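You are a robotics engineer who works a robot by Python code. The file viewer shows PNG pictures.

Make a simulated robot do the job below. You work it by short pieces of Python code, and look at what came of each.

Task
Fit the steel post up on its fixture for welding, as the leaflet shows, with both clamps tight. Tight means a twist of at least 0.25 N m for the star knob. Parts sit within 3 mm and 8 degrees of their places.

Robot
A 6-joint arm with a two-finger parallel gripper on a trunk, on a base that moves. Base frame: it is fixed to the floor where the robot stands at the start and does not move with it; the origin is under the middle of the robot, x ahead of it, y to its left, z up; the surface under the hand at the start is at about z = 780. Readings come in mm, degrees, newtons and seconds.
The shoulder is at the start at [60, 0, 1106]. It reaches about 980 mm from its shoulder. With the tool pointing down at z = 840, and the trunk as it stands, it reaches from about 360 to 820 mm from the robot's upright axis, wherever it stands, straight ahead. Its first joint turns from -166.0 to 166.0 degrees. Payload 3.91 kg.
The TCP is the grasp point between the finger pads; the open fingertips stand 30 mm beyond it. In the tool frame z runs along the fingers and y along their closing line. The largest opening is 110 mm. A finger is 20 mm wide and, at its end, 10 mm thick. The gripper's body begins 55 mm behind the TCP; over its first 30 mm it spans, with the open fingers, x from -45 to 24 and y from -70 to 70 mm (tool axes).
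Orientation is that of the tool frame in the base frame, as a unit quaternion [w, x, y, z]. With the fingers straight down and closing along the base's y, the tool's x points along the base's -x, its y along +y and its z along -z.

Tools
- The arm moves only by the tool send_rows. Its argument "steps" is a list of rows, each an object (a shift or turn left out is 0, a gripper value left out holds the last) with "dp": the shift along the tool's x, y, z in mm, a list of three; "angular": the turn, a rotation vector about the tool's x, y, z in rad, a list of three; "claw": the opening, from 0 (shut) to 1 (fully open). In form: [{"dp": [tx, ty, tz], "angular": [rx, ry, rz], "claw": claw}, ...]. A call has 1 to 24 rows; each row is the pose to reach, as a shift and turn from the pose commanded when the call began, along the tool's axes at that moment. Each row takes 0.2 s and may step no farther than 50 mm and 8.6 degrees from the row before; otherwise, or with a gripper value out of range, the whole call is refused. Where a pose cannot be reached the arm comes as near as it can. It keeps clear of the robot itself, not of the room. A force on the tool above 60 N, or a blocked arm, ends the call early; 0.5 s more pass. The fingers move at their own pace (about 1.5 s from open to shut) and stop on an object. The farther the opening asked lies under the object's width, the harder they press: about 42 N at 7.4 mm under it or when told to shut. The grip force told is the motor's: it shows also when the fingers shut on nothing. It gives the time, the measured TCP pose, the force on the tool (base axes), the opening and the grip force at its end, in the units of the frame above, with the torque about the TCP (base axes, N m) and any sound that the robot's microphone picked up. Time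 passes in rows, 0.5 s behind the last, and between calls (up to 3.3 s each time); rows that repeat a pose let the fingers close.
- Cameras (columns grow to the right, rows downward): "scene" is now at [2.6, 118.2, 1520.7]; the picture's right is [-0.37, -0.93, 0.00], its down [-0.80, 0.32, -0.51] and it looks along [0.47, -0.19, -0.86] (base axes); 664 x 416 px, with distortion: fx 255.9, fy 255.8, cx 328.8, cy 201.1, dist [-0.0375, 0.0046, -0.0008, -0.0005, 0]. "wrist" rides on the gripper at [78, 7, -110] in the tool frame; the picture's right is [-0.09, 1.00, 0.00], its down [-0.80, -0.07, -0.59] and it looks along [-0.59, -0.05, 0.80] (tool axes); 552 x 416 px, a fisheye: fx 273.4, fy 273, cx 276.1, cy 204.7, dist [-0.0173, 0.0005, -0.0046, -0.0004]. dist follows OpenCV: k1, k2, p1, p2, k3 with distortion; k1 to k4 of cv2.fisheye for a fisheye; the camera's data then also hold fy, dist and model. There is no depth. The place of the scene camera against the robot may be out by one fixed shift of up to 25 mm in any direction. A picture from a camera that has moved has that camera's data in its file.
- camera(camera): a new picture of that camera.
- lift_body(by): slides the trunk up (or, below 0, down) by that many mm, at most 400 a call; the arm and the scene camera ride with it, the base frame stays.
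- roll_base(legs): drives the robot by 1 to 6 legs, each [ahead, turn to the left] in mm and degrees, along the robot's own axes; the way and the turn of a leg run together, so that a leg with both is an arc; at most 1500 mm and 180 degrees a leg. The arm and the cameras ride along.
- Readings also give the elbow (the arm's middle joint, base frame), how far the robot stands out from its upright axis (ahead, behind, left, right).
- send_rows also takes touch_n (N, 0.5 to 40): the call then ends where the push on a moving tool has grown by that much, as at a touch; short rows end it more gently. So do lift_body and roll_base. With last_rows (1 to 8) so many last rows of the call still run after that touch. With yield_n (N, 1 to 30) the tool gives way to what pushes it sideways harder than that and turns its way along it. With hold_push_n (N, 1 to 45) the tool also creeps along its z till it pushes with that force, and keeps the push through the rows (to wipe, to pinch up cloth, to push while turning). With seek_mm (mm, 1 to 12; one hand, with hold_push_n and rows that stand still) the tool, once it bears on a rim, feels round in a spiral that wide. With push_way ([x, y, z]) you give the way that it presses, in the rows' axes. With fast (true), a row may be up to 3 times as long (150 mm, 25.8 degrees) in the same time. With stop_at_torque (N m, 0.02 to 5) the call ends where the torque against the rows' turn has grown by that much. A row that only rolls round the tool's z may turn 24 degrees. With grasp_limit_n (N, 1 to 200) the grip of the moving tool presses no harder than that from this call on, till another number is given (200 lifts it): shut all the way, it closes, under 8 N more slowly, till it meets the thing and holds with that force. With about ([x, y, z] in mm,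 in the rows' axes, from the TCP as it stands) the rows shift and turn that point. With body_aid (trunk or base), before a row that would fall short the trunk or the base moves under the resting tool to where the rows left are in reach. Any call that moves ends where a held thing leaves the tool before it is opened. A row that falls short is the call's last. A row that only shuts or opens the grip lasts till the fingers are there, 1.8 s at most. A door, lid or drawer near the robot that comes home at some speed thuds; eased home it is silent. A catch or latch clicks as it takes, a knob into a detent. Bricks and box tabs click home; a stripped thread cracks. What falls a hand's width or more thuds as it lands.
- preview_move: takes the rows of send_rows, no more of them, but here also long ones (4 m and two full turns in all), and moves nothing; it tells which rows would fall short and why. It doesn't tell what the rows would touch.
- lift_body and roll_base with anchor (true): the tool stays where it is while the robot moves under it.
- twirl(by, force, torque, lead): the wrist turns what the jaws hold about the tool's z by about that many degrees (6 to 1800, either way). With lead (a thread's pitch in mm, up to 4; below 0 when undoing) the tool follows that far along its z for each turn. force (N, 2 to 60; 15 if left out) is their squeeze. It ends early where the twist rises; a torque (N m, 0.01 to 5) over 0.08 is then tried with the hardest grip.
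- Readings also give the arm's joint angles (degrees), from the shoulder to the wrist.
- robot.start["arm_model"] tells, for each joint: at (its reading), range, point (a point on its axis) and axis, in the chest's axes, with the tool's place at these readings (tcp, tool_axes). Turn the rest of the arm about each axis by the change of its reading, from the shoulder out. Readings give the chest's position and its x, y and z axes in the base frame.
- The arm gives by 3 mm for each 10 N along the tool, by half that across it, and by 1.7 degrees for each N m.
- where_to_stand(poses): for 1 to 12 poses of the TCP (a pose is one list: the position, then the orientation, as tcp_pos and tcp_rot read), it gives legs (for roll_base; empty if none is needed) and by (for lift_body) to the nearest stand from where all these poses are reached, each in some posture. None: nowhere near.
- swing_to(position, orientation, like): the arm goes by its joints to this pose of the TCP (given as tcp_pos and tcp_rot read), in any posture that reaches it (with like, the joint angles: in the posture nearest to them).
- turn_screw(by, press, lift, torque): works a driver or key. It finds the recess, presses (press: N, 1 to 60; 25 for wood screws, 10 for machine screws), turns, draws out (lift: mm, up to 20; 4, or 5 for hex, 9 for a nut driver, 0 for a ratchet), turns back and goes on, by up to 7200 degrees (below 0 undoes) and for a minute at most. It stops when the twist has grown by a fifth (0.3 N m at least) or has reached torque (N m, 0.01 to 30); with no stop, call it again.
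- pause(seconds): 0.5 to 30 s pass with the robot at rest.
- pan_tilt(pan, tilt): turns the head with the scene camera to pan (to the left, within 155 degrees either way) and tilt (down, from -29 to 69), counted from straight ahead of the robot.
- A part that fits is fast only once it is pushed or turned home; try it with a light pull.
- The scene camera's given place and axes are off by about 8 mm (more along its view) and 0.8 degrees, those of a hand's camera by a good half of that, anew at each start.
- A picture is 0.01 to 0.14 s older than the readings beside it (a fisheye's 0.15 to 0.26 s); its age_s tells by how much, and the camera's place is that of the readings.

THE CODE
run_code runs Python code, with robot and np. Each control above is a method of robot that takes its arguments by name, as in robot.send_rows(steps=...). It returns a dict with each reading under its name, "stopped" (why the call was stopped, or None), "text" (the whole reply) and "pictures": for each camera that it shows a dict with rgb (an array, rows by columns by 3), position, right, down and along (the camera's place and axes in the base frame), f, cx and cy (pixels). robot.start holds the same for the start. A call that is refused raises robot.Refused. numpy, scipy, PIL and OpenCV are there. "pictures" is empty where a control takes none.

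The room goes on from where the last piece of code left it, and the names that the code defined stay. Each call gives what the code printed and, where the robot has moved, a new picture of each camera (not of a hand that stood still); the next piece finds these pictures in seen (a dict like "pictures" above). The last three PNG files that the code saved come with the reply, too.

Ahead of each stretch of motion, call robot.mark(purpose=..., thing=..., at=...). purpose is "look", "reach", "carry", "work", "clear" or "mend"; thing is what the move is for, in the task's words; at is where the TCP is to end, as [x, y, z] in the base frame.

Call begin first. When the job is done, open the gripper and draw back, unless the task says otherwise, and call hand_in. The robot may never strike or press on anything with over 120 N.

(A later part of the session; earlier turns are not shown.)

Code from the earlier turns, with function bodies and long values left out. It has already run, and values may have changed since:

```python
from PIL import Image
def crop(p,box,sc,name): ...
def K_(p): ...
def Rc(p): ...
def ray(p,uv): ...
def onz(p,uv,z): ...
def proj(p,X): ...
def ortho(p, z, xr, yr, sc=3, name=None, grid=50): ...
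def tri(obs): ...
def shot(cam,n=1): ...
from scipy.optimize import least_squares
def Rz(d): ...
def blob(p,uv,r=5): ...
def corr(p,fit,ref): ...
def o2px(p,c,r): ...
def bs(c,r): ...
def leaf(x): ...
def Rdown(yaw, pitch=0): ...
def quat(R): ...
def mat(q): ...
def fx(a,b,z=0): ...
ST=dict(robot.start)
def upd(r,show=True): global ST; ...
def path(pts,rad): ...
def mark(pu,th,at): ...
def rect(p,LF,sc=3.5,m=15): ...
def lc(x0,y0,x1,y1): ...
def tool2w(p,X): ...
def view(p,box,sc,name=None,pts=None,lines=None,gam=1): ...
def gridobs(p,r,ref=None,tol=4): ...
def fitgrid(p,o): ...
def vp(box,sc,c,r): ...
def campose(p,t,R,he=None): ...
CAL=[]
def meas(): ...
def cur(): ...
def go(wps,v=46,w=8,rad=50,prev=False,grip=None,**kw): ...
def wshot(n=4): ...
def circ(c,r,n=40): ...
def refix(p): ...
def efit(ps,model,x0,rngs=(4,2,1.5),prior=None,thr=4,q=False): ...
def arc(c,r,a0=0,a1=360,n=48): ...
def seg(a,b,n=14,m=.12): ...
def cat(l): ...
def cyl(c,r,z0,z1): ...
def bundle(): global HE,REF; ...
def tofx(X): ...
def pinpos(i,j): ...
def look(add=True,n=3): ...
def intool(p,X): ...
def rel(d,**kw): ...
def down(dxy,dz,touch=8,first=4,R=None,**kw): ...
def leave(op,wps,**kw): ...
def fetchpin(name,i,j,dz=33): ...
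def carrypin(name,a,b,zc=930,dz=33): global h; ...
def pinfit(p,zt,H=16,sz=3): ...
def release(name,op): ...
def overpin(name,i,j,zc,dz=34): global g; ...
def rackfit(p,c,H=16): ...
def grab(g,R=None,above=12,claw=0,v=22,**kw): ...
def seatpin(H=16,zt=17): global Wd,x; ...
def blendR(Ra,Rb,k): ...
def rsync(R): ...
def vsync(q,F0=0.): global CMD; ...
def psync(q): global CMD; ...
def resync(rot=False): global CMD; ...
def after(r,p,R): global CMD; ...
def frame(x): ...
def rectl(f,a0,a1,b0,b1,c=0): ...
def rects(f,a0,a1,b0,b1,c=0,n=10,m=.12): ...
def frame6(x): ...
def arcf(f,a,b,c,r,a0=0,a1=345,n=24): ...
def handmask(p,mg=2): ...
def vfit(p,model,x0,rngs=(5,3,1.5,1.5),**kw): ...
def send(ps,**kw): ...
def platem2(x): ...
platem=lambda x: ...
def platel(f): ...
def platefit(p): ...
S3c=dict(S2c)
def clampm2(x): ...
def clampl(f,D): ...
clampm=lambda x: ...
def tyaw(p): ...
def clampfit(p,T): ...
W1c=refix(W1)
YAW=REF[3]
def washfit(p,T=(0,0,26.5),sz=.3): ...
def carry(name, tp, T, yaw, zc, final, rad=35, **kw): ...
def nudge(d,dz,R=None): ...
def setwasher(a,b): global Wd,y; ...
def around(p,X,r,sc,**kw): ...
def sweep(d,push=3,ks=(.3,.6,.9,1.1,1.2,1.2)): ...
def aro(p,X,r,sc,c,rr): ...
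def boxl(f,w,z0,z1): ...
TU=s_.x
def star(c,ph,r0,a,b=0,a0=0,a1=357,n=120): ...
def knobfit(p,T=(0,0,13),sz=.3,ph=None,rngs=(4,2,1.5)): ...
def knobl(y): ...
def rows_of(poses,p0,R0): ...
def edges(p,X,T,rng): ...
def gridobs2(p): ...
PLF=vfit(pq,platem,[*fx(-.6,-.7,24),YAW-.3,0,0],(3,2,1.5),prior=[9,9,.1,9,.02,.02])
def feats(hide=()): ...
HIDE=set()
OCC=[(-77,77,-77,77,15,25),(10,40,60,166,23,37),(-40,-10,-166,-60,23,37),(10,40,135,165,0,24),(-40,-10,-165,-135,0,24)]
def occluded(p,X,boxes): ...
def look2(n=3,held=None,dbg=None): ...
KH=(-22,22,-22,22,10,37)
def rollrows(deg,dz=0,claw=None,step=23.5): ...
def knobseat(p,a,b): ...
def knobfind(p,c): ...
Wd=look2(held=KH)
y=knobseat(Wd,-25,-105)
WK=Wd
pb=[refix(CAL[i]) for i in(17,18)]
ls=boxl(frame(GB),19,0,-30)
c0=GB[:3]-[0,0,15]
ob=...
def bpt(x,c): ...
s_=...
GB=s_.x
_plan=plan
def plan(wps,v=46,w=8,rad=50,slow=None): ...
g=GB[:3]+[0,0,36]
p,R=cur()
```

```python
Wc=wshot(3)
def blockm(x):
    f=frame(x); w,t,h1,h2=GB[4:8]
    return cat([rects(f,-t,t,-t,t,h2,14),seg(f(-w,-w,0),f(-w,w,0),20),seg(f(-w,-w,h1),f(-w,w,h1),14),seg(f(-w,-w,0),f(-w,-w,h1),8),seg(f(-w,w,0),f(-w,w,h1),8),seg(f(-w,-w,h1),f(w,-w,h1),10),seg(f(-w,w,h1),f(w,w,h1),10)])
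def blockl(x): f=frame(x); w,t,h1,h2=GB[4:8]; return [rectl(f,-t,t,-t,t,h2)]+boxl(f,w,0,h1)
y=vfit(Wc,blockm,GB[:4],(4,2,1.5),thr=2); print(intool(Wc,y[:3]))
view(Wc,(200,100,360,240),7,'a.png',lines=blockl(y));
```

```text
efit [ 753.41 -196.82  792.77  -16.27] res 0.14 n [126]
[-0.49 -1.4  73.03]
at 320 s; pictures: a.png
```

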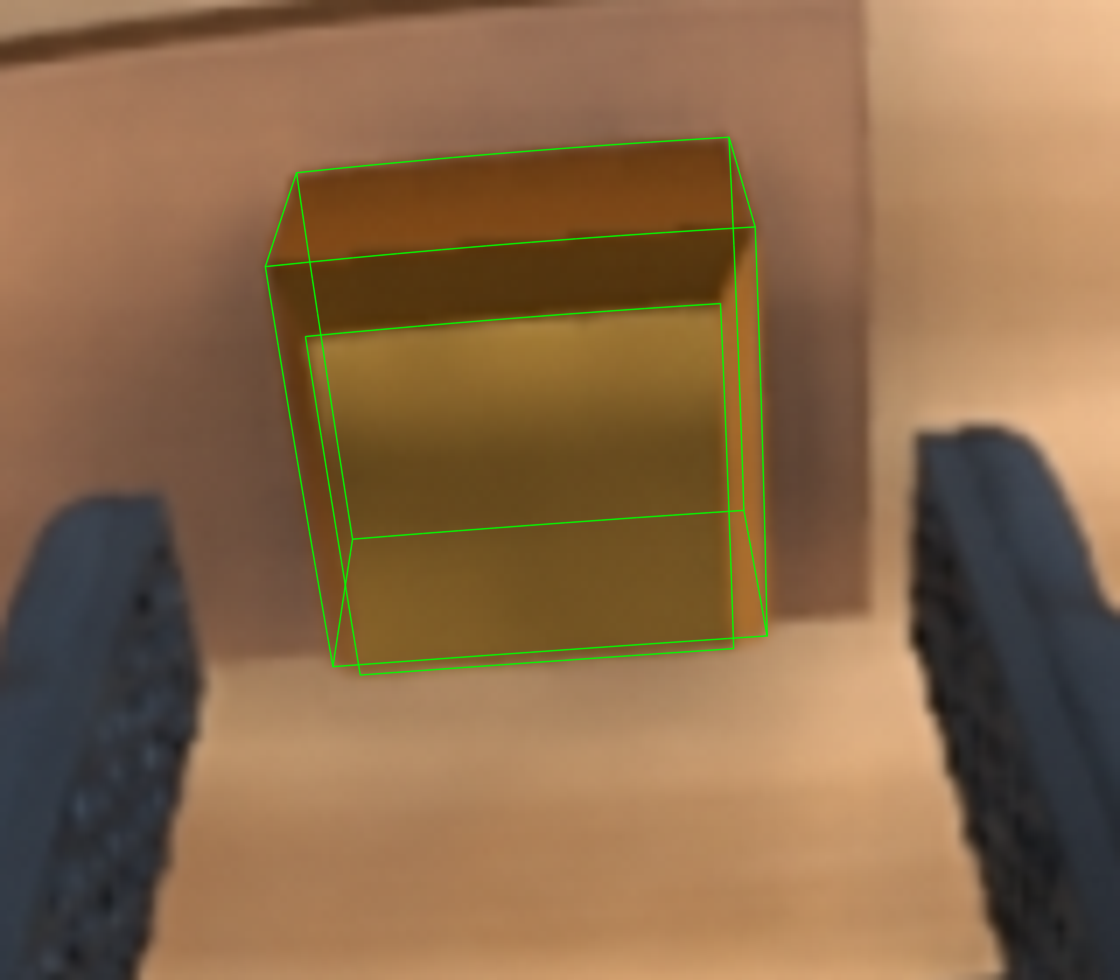

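```python
psync(Wc); g=y[:3]+[0,0,35]; g[:2]=Wc['tcp'][:2]+(g-Wc['tcp'])[:2]*.7
grab(g,above=22); assert 39<ST['width']<43
Wd=wshot(3); y=vfit(Wd,blockm,[*tool2w(Wd,[0,0,35]),tyaw(Wd)],(5,3,1.5),thr=2); BT=intool(Wd,y[:3]); print(BT)
pl=frame6(PLF)
carry('brass block',pl(0,0,19),BT,PLF[3],930,19,rad=25)
```

```text
t 322.1 pos [751.6, -196.2, 828.1] ypr [-15.98  -0.11   0.02] F [-2.1, 0.6, 1.9] M [-0.04, -0.09, 0.0] w 42.3 g 42.0 stop None
    ['mean force: [-0.11, -0.03, 0.6]', "joints allow a turn about the tool's z of: [170.0, -170.0]"]
    meas-cmd [-1.74  0.16  0.33] [-0.01 -0.09  0.3 ]
efit [ 751.51 -196.13  792.91  -15.92] res 0.23 n [94]
[ 0.21  0.02 35.19]
t 324.7 pos [549.9, -131.1, 903.5] ypr [-16.32   0.15   0.21] F [-0.3, -1.0, -3.9] M [-0.01, 0.01, 0.04] w 42.3 g 41.7 stop None
    ["joints allow a turn about the tool's z of: [170.0, -170.0]"]
    meas-cmd [ 1.52 -2.13  1.16] [0.24 0.08 0.09]
at 325 s; pictures: scene, wrist
```

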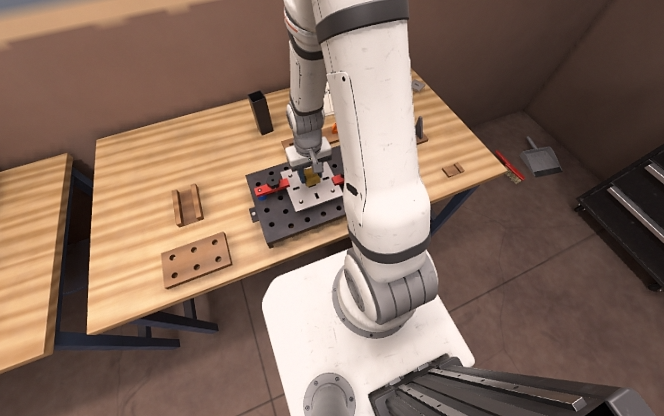

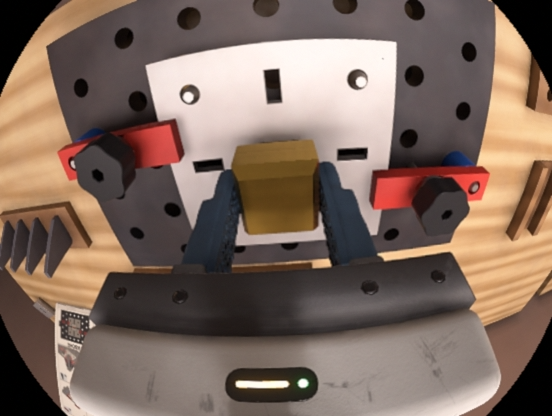

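```python
BH=(-23,23,-23,23,0,37)
Wc=look2(held=BH)
def plrel(X): return (np.array(X)-PLF[:3])@Rz(PLF[3])
def blockfit(p):
    y=vfit(p,blockm,[*tool2w(p,BT),tyaw(p)],(3,2,1.5),thr=2,prior=[9,9,.3,9]); print('tool',intool(p,y[:3]),'plate',plrel(y[:3]),y[3]-PLF[3]); return y
y=blockfit(Wc)
view(Wc,(150,50,410,250),5,'a.png',lines=blockl(y)+platel(pl));
```

```text
look2 n 407 res 0.13 d [-1.29  0.32 -1.01 -0.02 -0.06  0.  ] fx [ 0.47 -2.33 78.33] ypr [-16.36   0.06   0.14]
efit [ 548.43 -130.67  867.31  -16.58] res 0.14 n [93]
tool [ 0.17 -0.03 35.18] plate [ 0.73 -1.64 19.16] -0.16052882055849693
at 325 s; pictures: a.png
```

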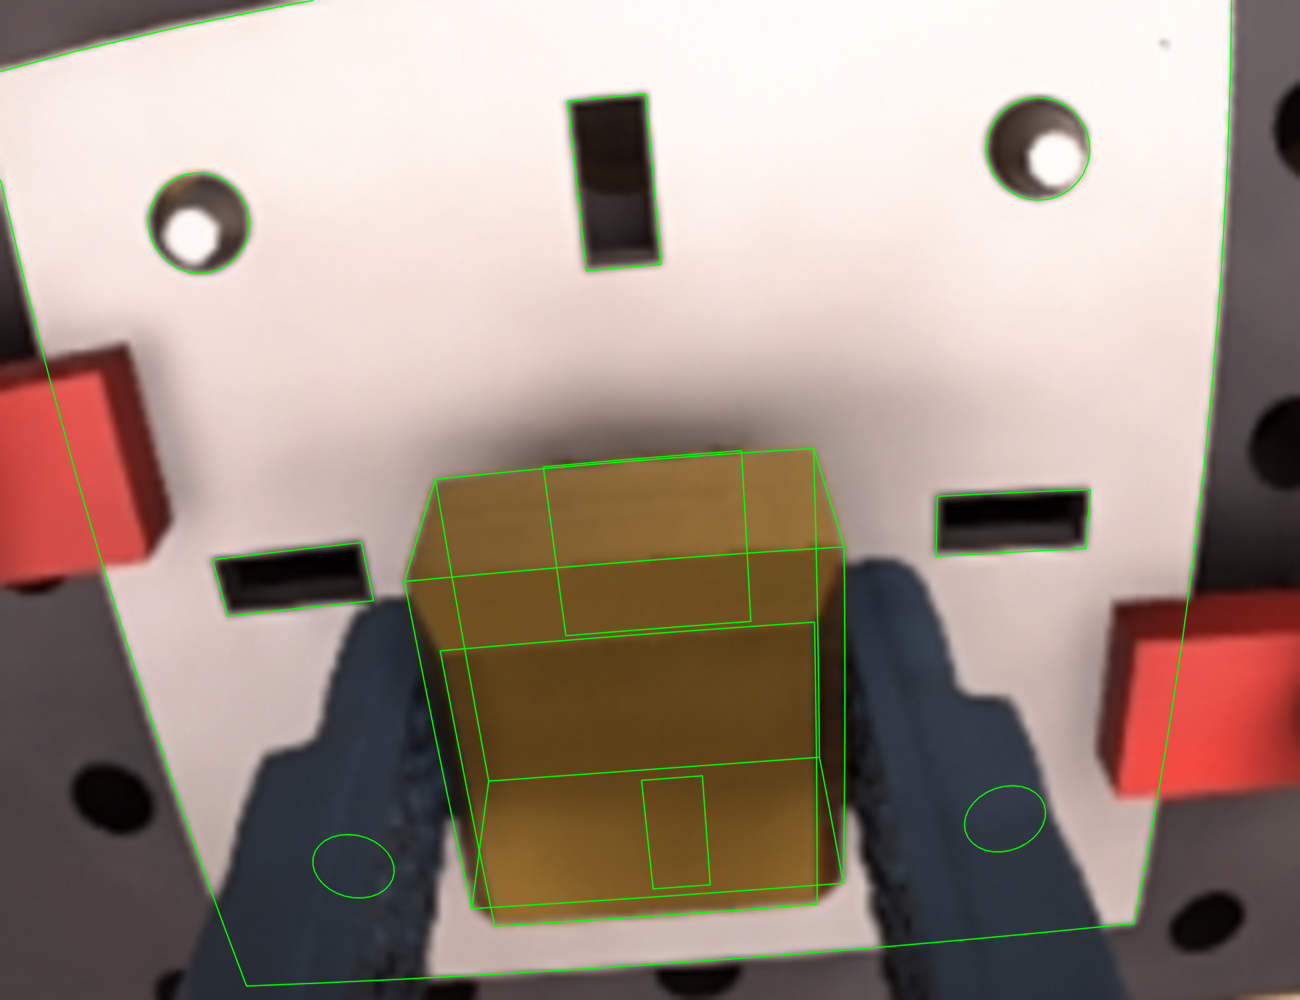

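```python
def nudge(d,dz,R=None):
    p,R0=cur(); d=np.array([d[0],d[1],0.]); R=R0 if R is None else R
    return send([(p+d*.7-[0,0,dz*.5],R,None),(p+d-[0,0,dz],R,None),(p+d-[0,0,dz],R,None)])
psync(Wc); nudge((pl(0,0)-y[:3])*.7,6)
Wd=look2(held=BH); y=blockfit(Wd); e=pl(0,0)-y[:3]; assert np.linalg.norm(e[:2])<2
psync(Wd); down(e*.8,-e[2]+2.5,touch=8,first=.5)
Wd=look2(held=BH); y=blockfit(Wd)
```

```text
t 325.6 pos [548.8, -129.3, 897.4] ypr [-16.32   0.03   0.23] F [0.0, -1.2, -5.0] M [0.01, 0.01, -0.01] w 42.3 g 42.2 stop None
    ["joints allow a turn about the tool's z of: [170.0, -170.0]"]
    meas-cmd [0.35 0.23 0.91] [ 0.23 -0.03  0.09]
look2 n 401 res 0.13 d [ 0.85  0.47 -0.56 -0.05  0.   -0.03] fx [ 0.92 -0.17 72.69] ypr [-16.36  -0.03   0.13]
efit [ 549.43 -128.71  861.73  -16.53] res 0.14 n [93]
tool [ 0.27 -0.02 35.11] plate [ 1.13  0.52 13.57] -0.10977245301240757
t 327.3 pos [548.1, -130.0, 885.2] ypr [-16.32   0.15   0.21] F [0.1, 0.4, -5.0] M [0.03, -0.01, -0.04] w 42.3 g 41.5 stop stopped in row 5: the force on the tool changed by as much as was asked; the commanded pose now lies on the row's line, as far along as the tool got
    ["joints allow a turn about the tool's z of: [170.0, -170.0]", "stopped in row 5: the force on the tool changed by as much as was asked; the commanded pose now lies on the row's line, as far along as the tool got"]
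look2 n 395 res 0.13 d [-0.34  0.81 -0.67 -0.04 -0.07  0.  ] fx [-0.79 -1.04 60.38] ypr [-16.35  -0.01   0.14]
efit [ 547.54 -129.07  849.5   -16.55] res 0.14 n [93]
tool [ 0.25 -0.03 35.04] plate [-0.58 -0.36  1.34] -0.12994524751004377
at 327 s; pictures: scene, wrist
```

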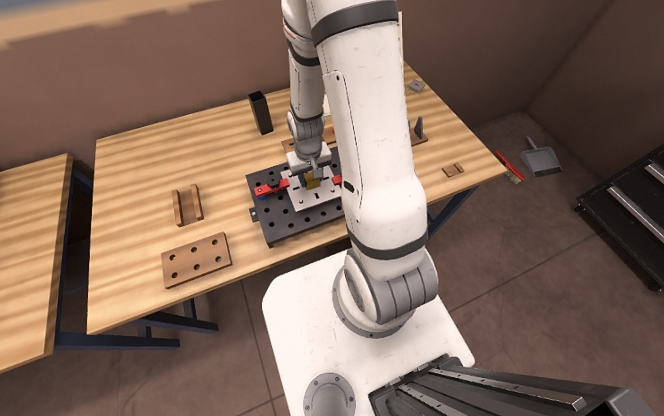

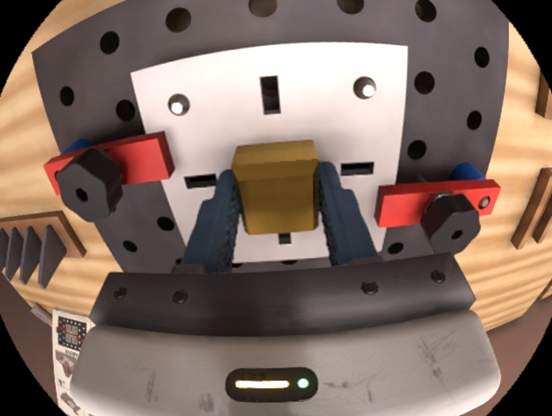

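```python
psync(Wd); p,R=cur(); p1=p+[.3,.1,-3]
send([(p1,R,None),(p1,R,None)]); Wd=look2(held=BH); y=blockfit(Wd); assert plrel(y[:3])[2]<1.5
def release(name,op,held=None):
    p,R=cur(); mark('clear',name,p); send([(p,R,op)]); q=look2(2,held=held); psync(q); return q
q=release('brass block',56,BH)
y=vfit(q,blockm,y,(3,2,1.5),thr=2); print(plrel(y[:3]),y[3]-PLF[3]); BL=y.copy()
view(q,(200,110,360,250),6,'a.png',lines=blockl(y));
```

```text
t 327.8 pos [548.0, -129.9, 885.1] ypr [-16.44  -0.11   0.02] F [1.1, 3.4, 5.5] M [-0.08, -0.01, -0.06] w 42.3 g 42.5 stop None
    ["joints allow a turn about the tool's z of: [170.0, -170.0]"]
    meas-cmd [-0.06 -0.81  3.57] [-0.08 -0.13 -0.04]
look2 n 394 res 0.13 d [-0.32  0.6  -0.65  0.17 -0.08  0.02] fx [-0.84 -1.17 60.3 ] ypr [-16.38  -0.18   0.18]
efit [ 547.49 -129.18  849.44  -16.59] res 0.13 n [93]
tool [ 0.33 -0.04 35.01] plate [-0.59 -0.48  1.29] -0.168556068851359
t 329.0 pos [548.4, -130.0, 885.0] ypr [-16.32   0.15   0.21] F [-0.3, 0.0, -0.4] M [0.0, -0.01, 0.01] w 56.2 g 0.0 stop None
    ['mean force: [0.11, 0.01, -1.06]', "joints allow a turn about the tool's z of: [170.0, -170.0]"]
    meas-cmd [ 0.34 -0.91  3.47] [0.18 0.06 0.07]
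look2 n 361 res 0.13 d [-0.3   0.69 -0.61 -0.04 -0.1  -0.01] fx [-0.44 -1.06 60.24] ypr [-16.37  -0.01   0.13]
efit [ 547.7  -129.16  849.33  -16.36] res 0.15 n [125]
[-0.4  -0.4   1.18] 0.05194469869324081
at 329 s; pictures: scene, wrist, a.png
```

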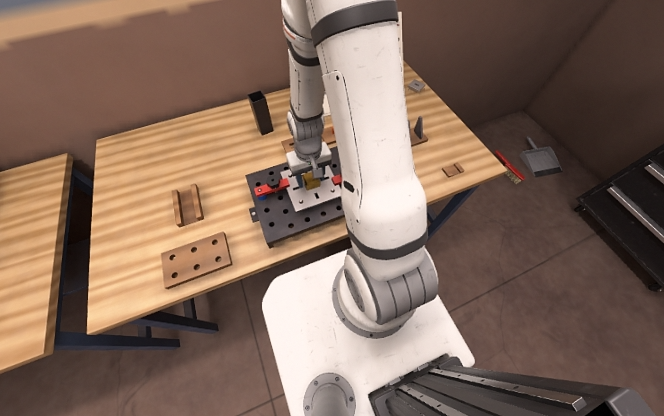

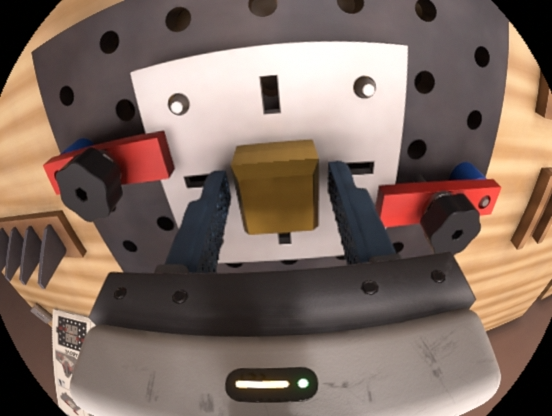

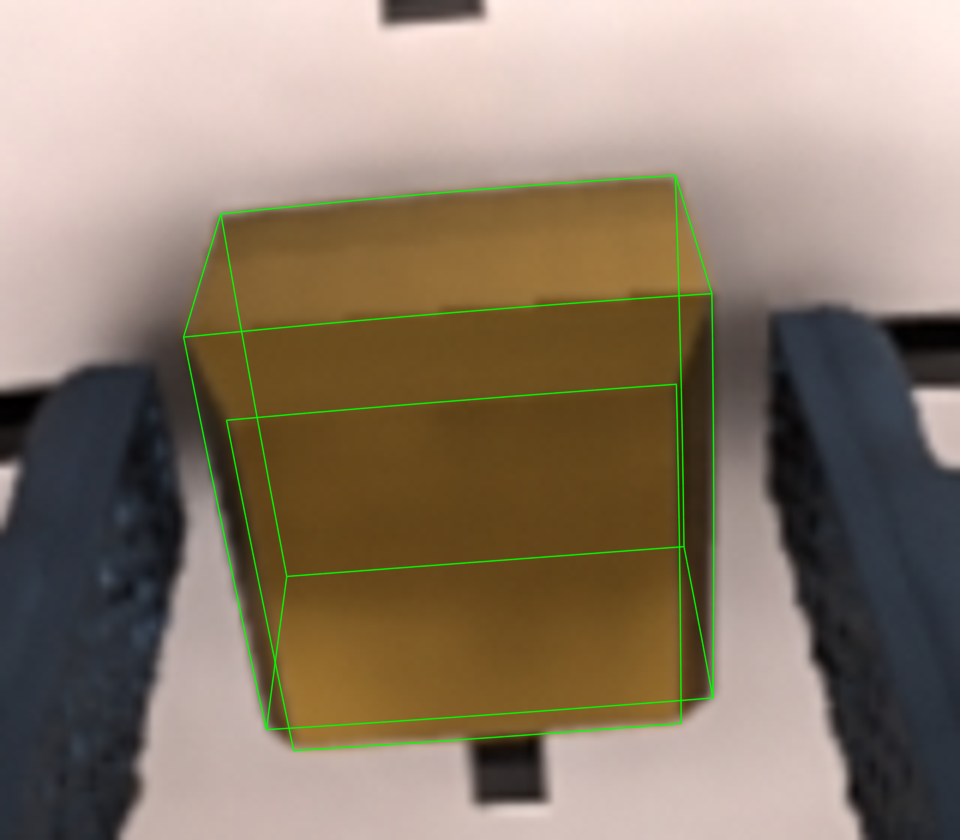

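```python
HIDE.add('c'); OCC.append((-23,22,-23,22,24.5,57))
g=np.array([TU[0],TU[1],915]); mark('reach','tube',g); p,R=cur()
go([([p[0],p[1],945],None,56),([p[0]+50,p[1]-5,1000],None,56),([g[0],g[1],1005],Rdown(TU[2]),70),([g[0],g[1],975],None,70)],rad=35)
```

```text
t 332.2 pos [896.2, -165.5, 972.6] ypr [-9.64  0.11 -0.01] F [-0.1, 0.1, -0.1] M [0.01, -0.02, -0.01] w 70.3 g 0.2 stop None
    ["joints allow a turn about the tool's z of: [170.0, -170.0]"]
    meas-cmd [-0.91  1.07 -2.4 ] [0.01 0.11 0.03]
at 332 s; pictures: scene, wrist
```

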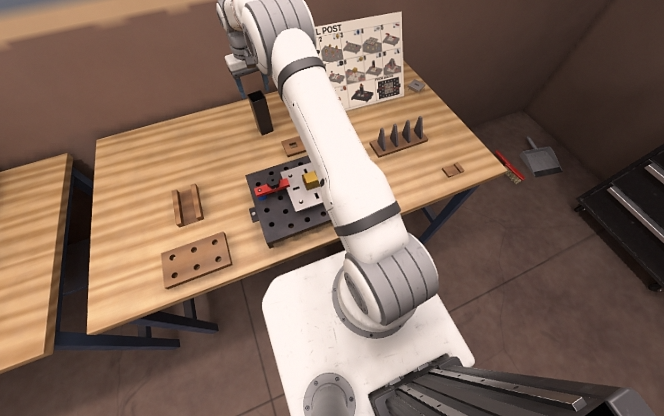

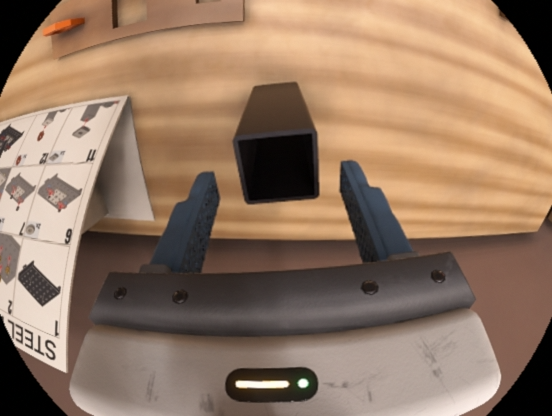

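```python
Wc=wshot(4)
def tubem2(x):
    f=frame6(x); w,wi,H=x[6:9]
    return cat([rects(f,-w,w,-w,w,0,14),rects(f,-wi,wi,-wi,wi,0,14),seg(f(-w,-w,-H),f(-w,w,-H),20),seg(f(-w,-w,0),f(-w,-w,-H),20,.05),seg(f(-w,w,0),f(-w,w,-H),20,.05)])
def tubel(x): f=frame6(x); w,wi,H=x[6:9]; return boxl(f,w,0,-H)+[rectl(f,-wi,wi,-wi,wi)]
y0=[TU[0],TU[1],929.3,TU[2],0,0,24,21.5,150]
view(Wc,(200,60,360,230),7,'a.png',lines=tubel(y0),gam=.55);
```

```text
at 332 s; pictures: a.png
```

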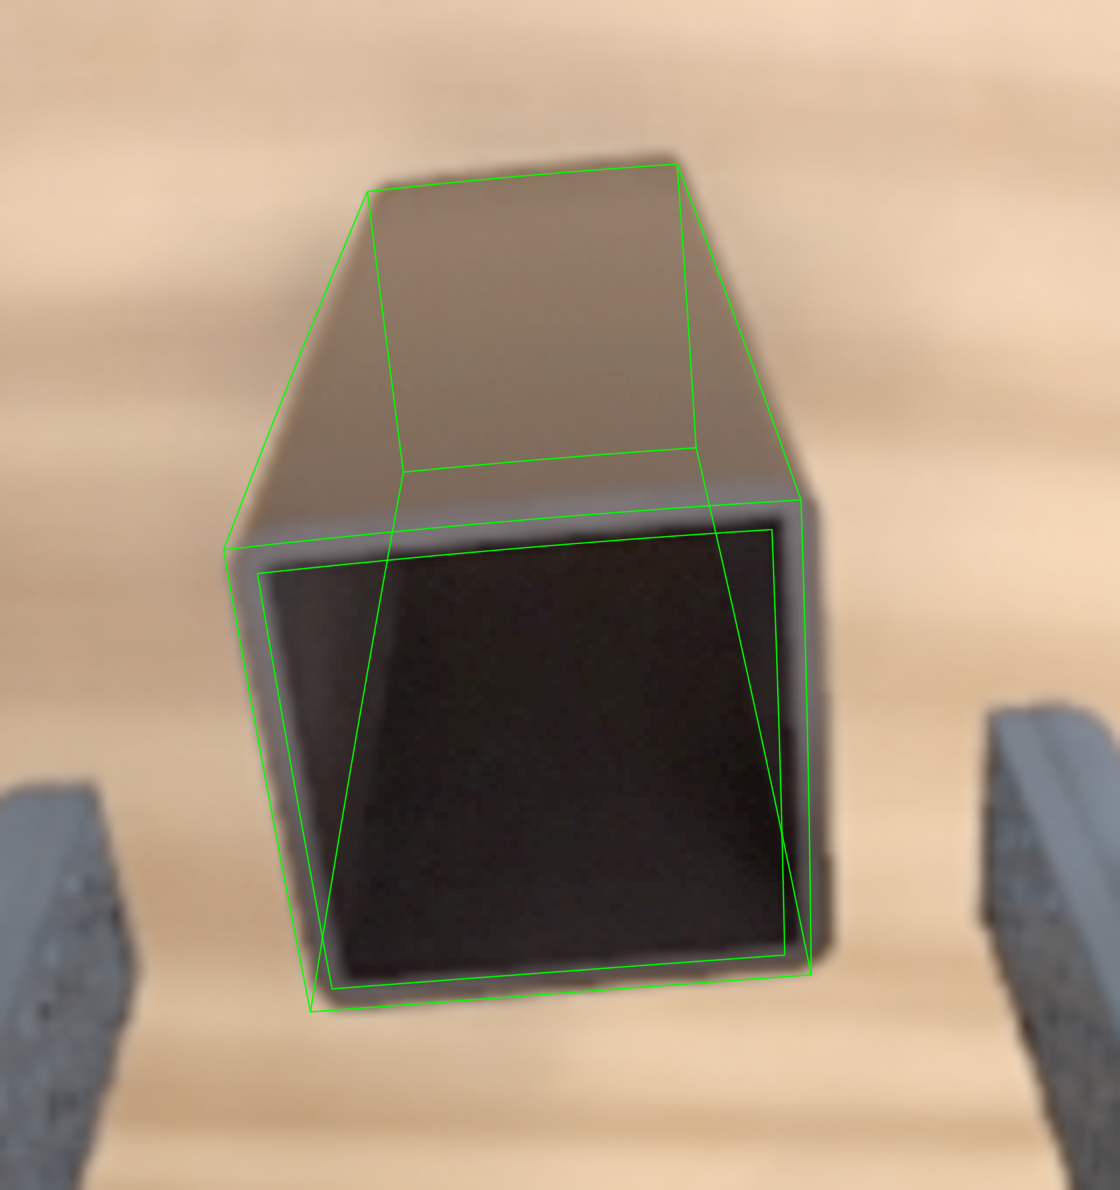

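```python
def tubem2(x):
    f=frame6(x); w,wi,H=x[6:9]
    return cat([rects(f,-w,w,-w,w,0,14),rects(f,-wi,wi,-wi,wi,0,14),seg(f(-w,-w,-H),f(-w,w,-H),30,.15),seg(f(-w+1.5,-w+.3,0),f(-w+1.5,-w+.3,-H),20,.05),seg(f(-w+1.5,w-.3,0),f(-w+1.5,w-.3,-H),20,.05)])
U=np.array([vp((200,60),7,*u) for u in[(268,565),(787,513),(799,942),(343,980)]])
s_=least_squares(lambda x:(proj(Wc,[frame(x)(*c) for c in[(-22,-22),(-22,22),(22,22),(22,-22)]])-U).ravel(),[897,-166,929,-9.7]); print(s_.x)
y=vfit(Wc,lambda x:tubem2([*x[:4],0,0,25,x[4],x[5]]),[*s_.x,22,150],(2,1.5,1.5),thr=2); print(intool(Wc,y[:3])); TD=[25,y[4],y[5]]
assert abs(y[2]-929)<4
psync(Wc); g=y[:3]-[0,0,12]; g[:2]=Wc['tcp'][:2]+(g-Wc['tcp'])[:2]*.7
grab(g,Rdown(y[3]),above=35,v=25); assert 47<ST['width']<51
def tubefit(p,T):
    y=vfit(p,lambda x:tubem2([*x,*TD]),[*tool2w(p,T),tyaw(p),0,0],(3,2,1.5),thr=2,prior=[9,9,3,9,2,2]); print('tool',intool(p,y[:3]),'bottom tool',intool(p,frame6(y)(0,0,-TD[2])),'bottom plate',plrel(frame6(y)(0,0,-TD[2])),y[3]-PLF[3]); return y
Wd=wshot(3); y=tubefit(Wd,[0,0,-12])
view(Wd,(190,70,370,280),5,'a.png',lines=tubel([*y,*TD]),gam=.55);
```

```text
[ 897.96 -165.54  926.22   -9.22]
efit [ 897.64 -165.56  927.29   -8.76   22.01  153.53] res 0.21 n [182]
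[-1.5   0.21 45.31]
t 334.6 pos [898.9, -166.4, 914.9] ypr [-8.72  0.11 -0.01] F [1.1, -2.4, 1.7] M [-0.04, -0.01, -0.04] w 49.9 g 41.7 stop None
    ['mean force: [0.58, -0.42, 0.35]', "joints allow a turn about the tool's z of: [170.0, -170.0]"]
    meas-cmd [ 1.69 -0.85 -0.39] [0.01 0.11 0.04]
efit [ 898.99 -166.54  928.94   -8.61   -0.09   -0.2 ] res 0.2 n [128]
tool [ -0.09  -0.13 -14.04] bottom tool [ -0.78  -0.31 139.49] bottom plate [347.7   62.85 -72.74] 7.8101110825699
at 335 s; pictures: scene, wrist, a.png
```

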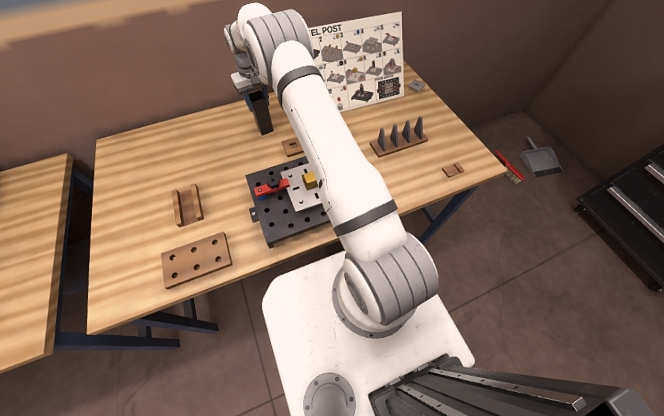

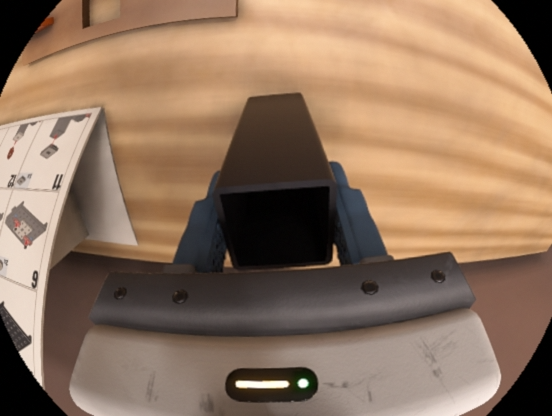

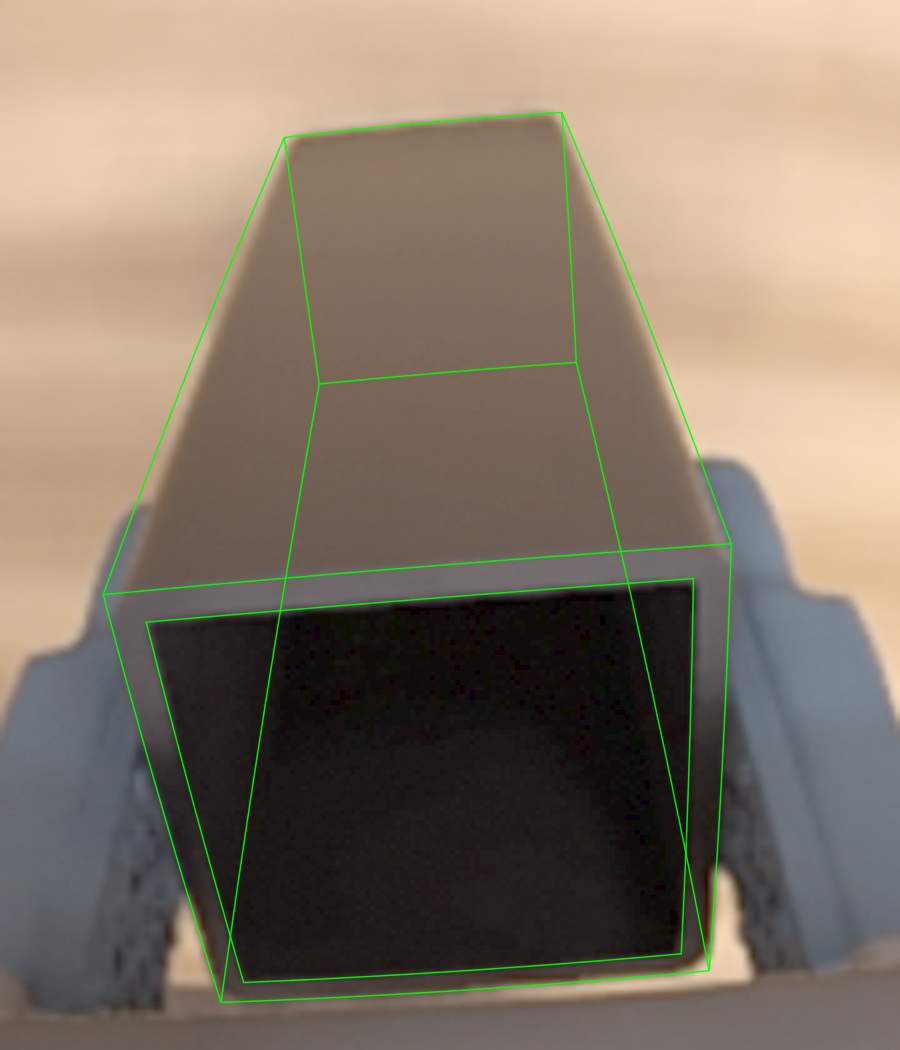

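```python
TD=[24.9,22,150]
carry('tube',pl(0,-.4,32+6),[-.2,0,136],PLF[3],1055,38,rad=30,v=42)
```

```text
t 338.2 pos [547.5, -131.5, 1021.2] ypr [-16.21  -0.13  -0.1 ] F [-0.9, 0.3, -6.9] M [-0.01, 0.01, 0.02] w 49.9 g 41.9 stop None
    ["joints allow a turn about the tool's z of: [170.0, -170.0]"]
    meas-cmd [-0.39 -2.29 -0.95] [-0.13 -0.1   0.21]
at 338 s; pictures: scene, wrist
```

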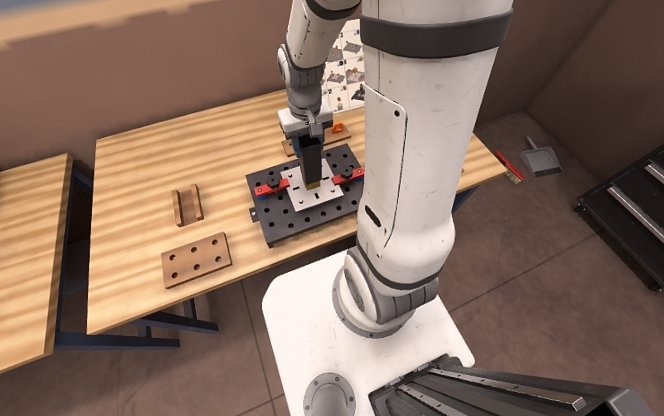

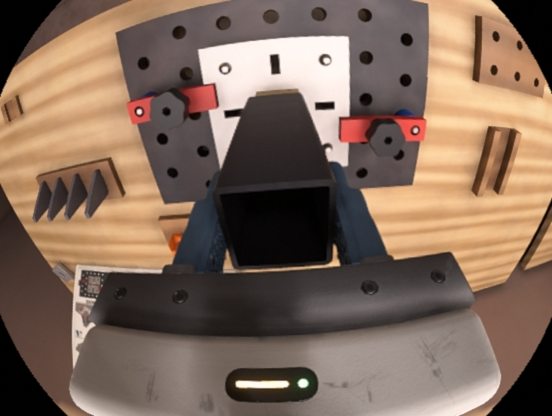

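```python
TH=(-26,26,-26,26,-15,137)
Wc=look2(held=TH); y=tubefit(Wc,[0,0,-14])
view(Wc,(170,20,390,280),4.5,'a.png',lines=tubel([*y,*TD])+blockl(BL),gam=.7);
```

```text
look2 n 452 res 0.13 d [-0.32  0.81  1.49  0.01 -0.05 -0.09] fx [ -0.94  -2.64 198.54] ypr [-16.31  -0.18  -0.07]
efit [ 547.   -130.64 1036.95  -16.45   -0.35   -0.1 ] res 0.19 n [111]
tool [  0.14  -0.02 -14.25] bottom tool [  0.35  -0.75 135.75] bottom plate [-0.38 -2.93 38.8 ] -0.0382256989240517
at 338 s; pictures: a.png
```

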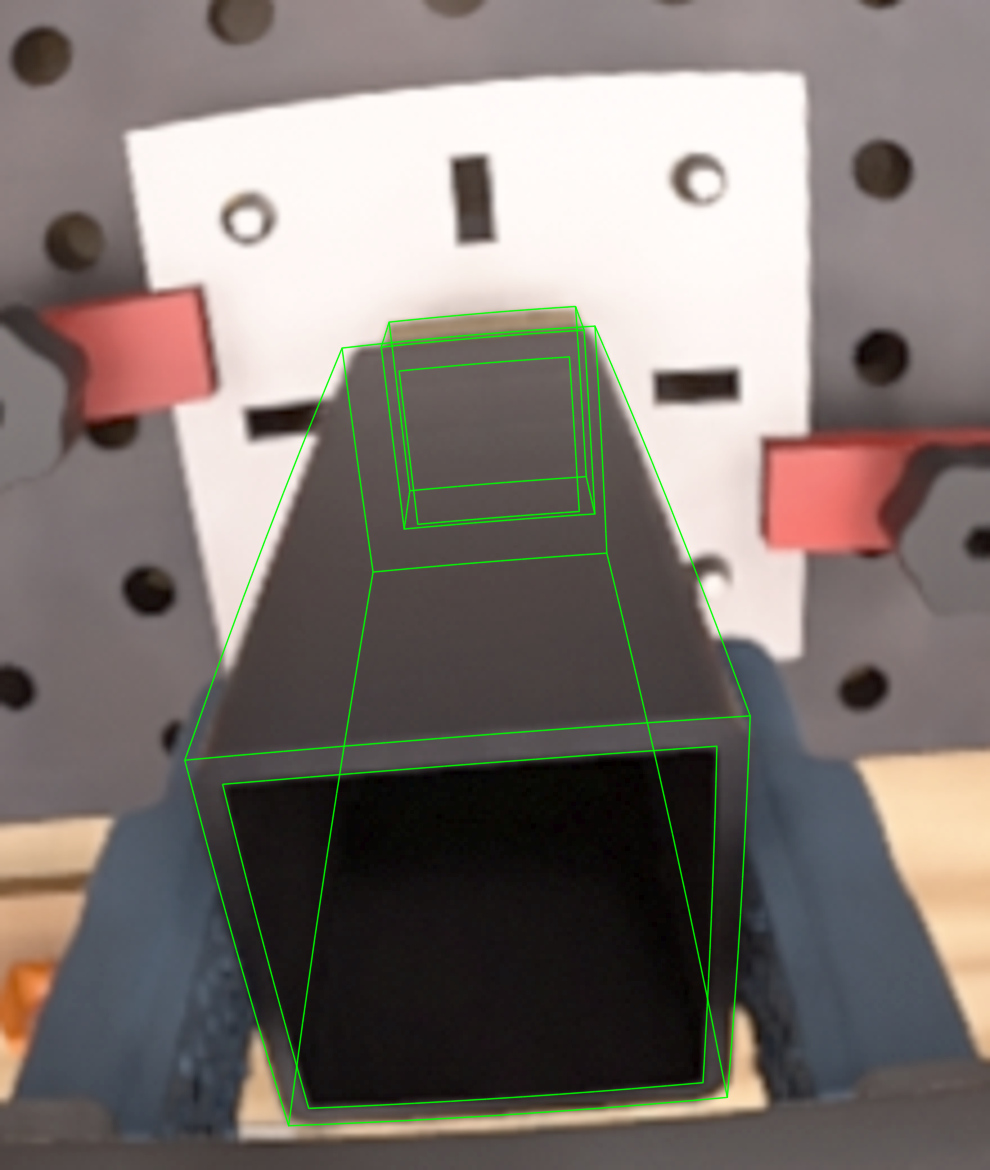

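```python
psync(Wc); down(Rz(YAW)@[.3,1.3,0],41.5,touch=12,first=3)
Wd=look2(held=TH); y=tubefit(Wd,[0,0,-14])
```

```text
t 341.0 pos [548.9, -128.4, 984.2] ypr [-16.33   0.23  -0.03] F [-0.8, -0.6, -5.3] M [-0.01, -0.03, 0.03] w 49.9 g 41.8 stop stopped in row 10: the force on the tool changed by as much as was asked; the commanded pose now lies on the row's line, as far along as the tool got
    ["joints allow a turn about the tool's z of: [170.0, -170.0]", "stopped in row 10: the force on the tool changed by as much as was asked; the commanded pose now lies on the row's line, as far along as the tool got"]
look2 n 428 res 0.13 d [ 0.93 -0.14 -0.76 -0.05 -0.11  0.01] fx [  1.01   0.16 159.29] ypr [-16.3   -0.03  -0.03]
efit [ 549.77 -128.5   997.64  -16.46   -0.27    0.04] res 0.17 n [113]
tool [  0.06   0.01 -14.2 ] bottom tool [  0.26  -0.6  135.8 ] bottom plate [ 1.29  0.11 -0.51] -0.04469283101742505
at 341 s; pictures: scene, wrist
```

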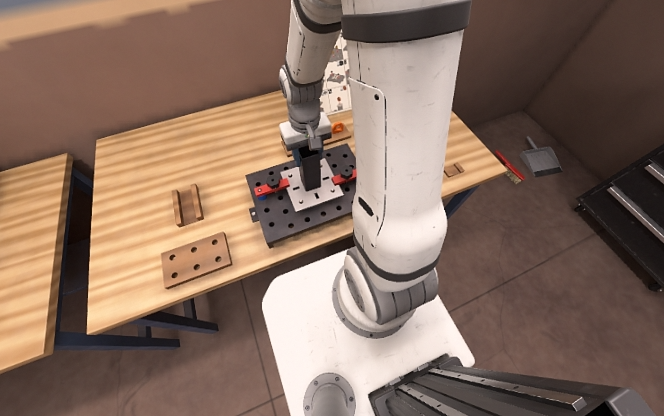

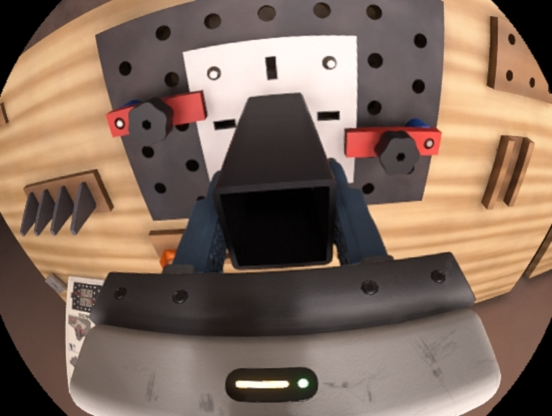

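```python
psync(Wd); p,R=cur(); d=Rz(YAW)@[-1.1,-.6,0]
send([(p+d,R,None),(p+d-[0,0,1],R,None),(p+d-[0,0,2],R,None)])
Wd=look2(held=TH); y=tubefit(Wd,[0,0,-14])
```

```text
t 341.8 pos [548.9, -129.3, 984.3] ypr [-16.32   0.03   0.23] F [1.9, 0.8, 0.6] M [0.13, 0.02, 0.01] w 49.9 g 42.3 stop None
    ["joints allow a turn about the tool's z of: [170.0, -170.0]"]
    meas-cmd [ 0.29 -0.49  2.86] [ 0.22 -0.09  0.07]
look2 n 428 res 0.13 d [-1.05  0.39 -0.78 -0.21 -0.13  0.06] fx [ -0.78  -0.75 159.37] ypr [-16.28  -0.18   0.03]
efit [ 547.68 -128.88  997.78  -16.4    -0.19   -0.12] res 0.14 n [112]
tool [  0.12  -0.01 -14.26] bottom tool [  0.27  -0.61 135.74] bottom plate [-0.17 -0.65 -0.37] 0.011943569595967318
at 342 s; pictures: scene, wrist
```

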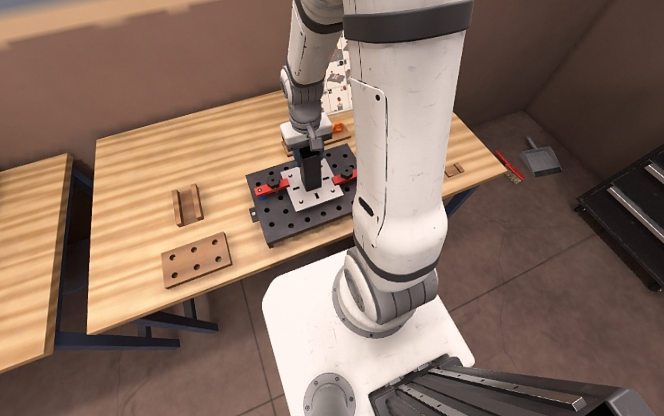

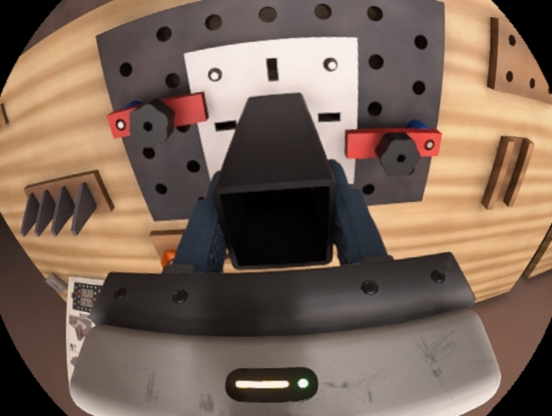

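```python
q=release('tube',64,TH); y=tubefit(q,[0,0,-14]); TUB=y.copy(); OCC.append((-26,25,-26,25,24.5,175))
pg=[refix(CAL[i]) for i in(11,19)]
view(pg[0],(30,210,195,320),8,'a.png',gam=.6)
view(pg[1],(0,145,135,265),9,'b.png',gam=.6)
Image.fromarray(np.vstack([view(W1c,(205,165,345,245),10,gam=.7),view(S3c,(365,108,435,162),20,gam=.7)[100:]])).save('c.png')
```

```text
t 343.0 pos [549.2, -129.3, 984.1] ypr [-16.32   0.13   0.1 ] F [-1.7, -0.4, -0.1] M [-0.01, 0.02, 0.01] w 64.1 g 0.0 stop None
    ['mean force: [0.1, -0.04, -1.58]', "joints allow a turn about the tool's z of: [170.0, -170.0]"]
    meas-cmd [ 0.39 -0.15  0.66] [0.07 0.06 0.05]
look2 n 415 res 0.12 d [-0.85 -0.14 -0.84 -0.1  -0.01 -0.05] fx [ -0.16  -1.11 159.1 ] ypr [-16.3    0.06  -0.02]
efit [ 547.97 -129.38  997.89  -16.41   -0.24    0.11] res 0.15 n [149]
tool [  0.39  -0.06 -14.64] bottom tool [  0.54  -0.63 135.36] bottom plate [-0.37 -1.16 -0.26] 0.0026832280164050815
refix 12 [-0.38 -0.92  1.43  0.   -0.08  0.01] 0.04
refix 12 [-0.08  0.34  0.57  0.04  0.01 -0.01] 0.04
at 343 s; pictures: scene, wrist, a.png, b.png, c.png
```

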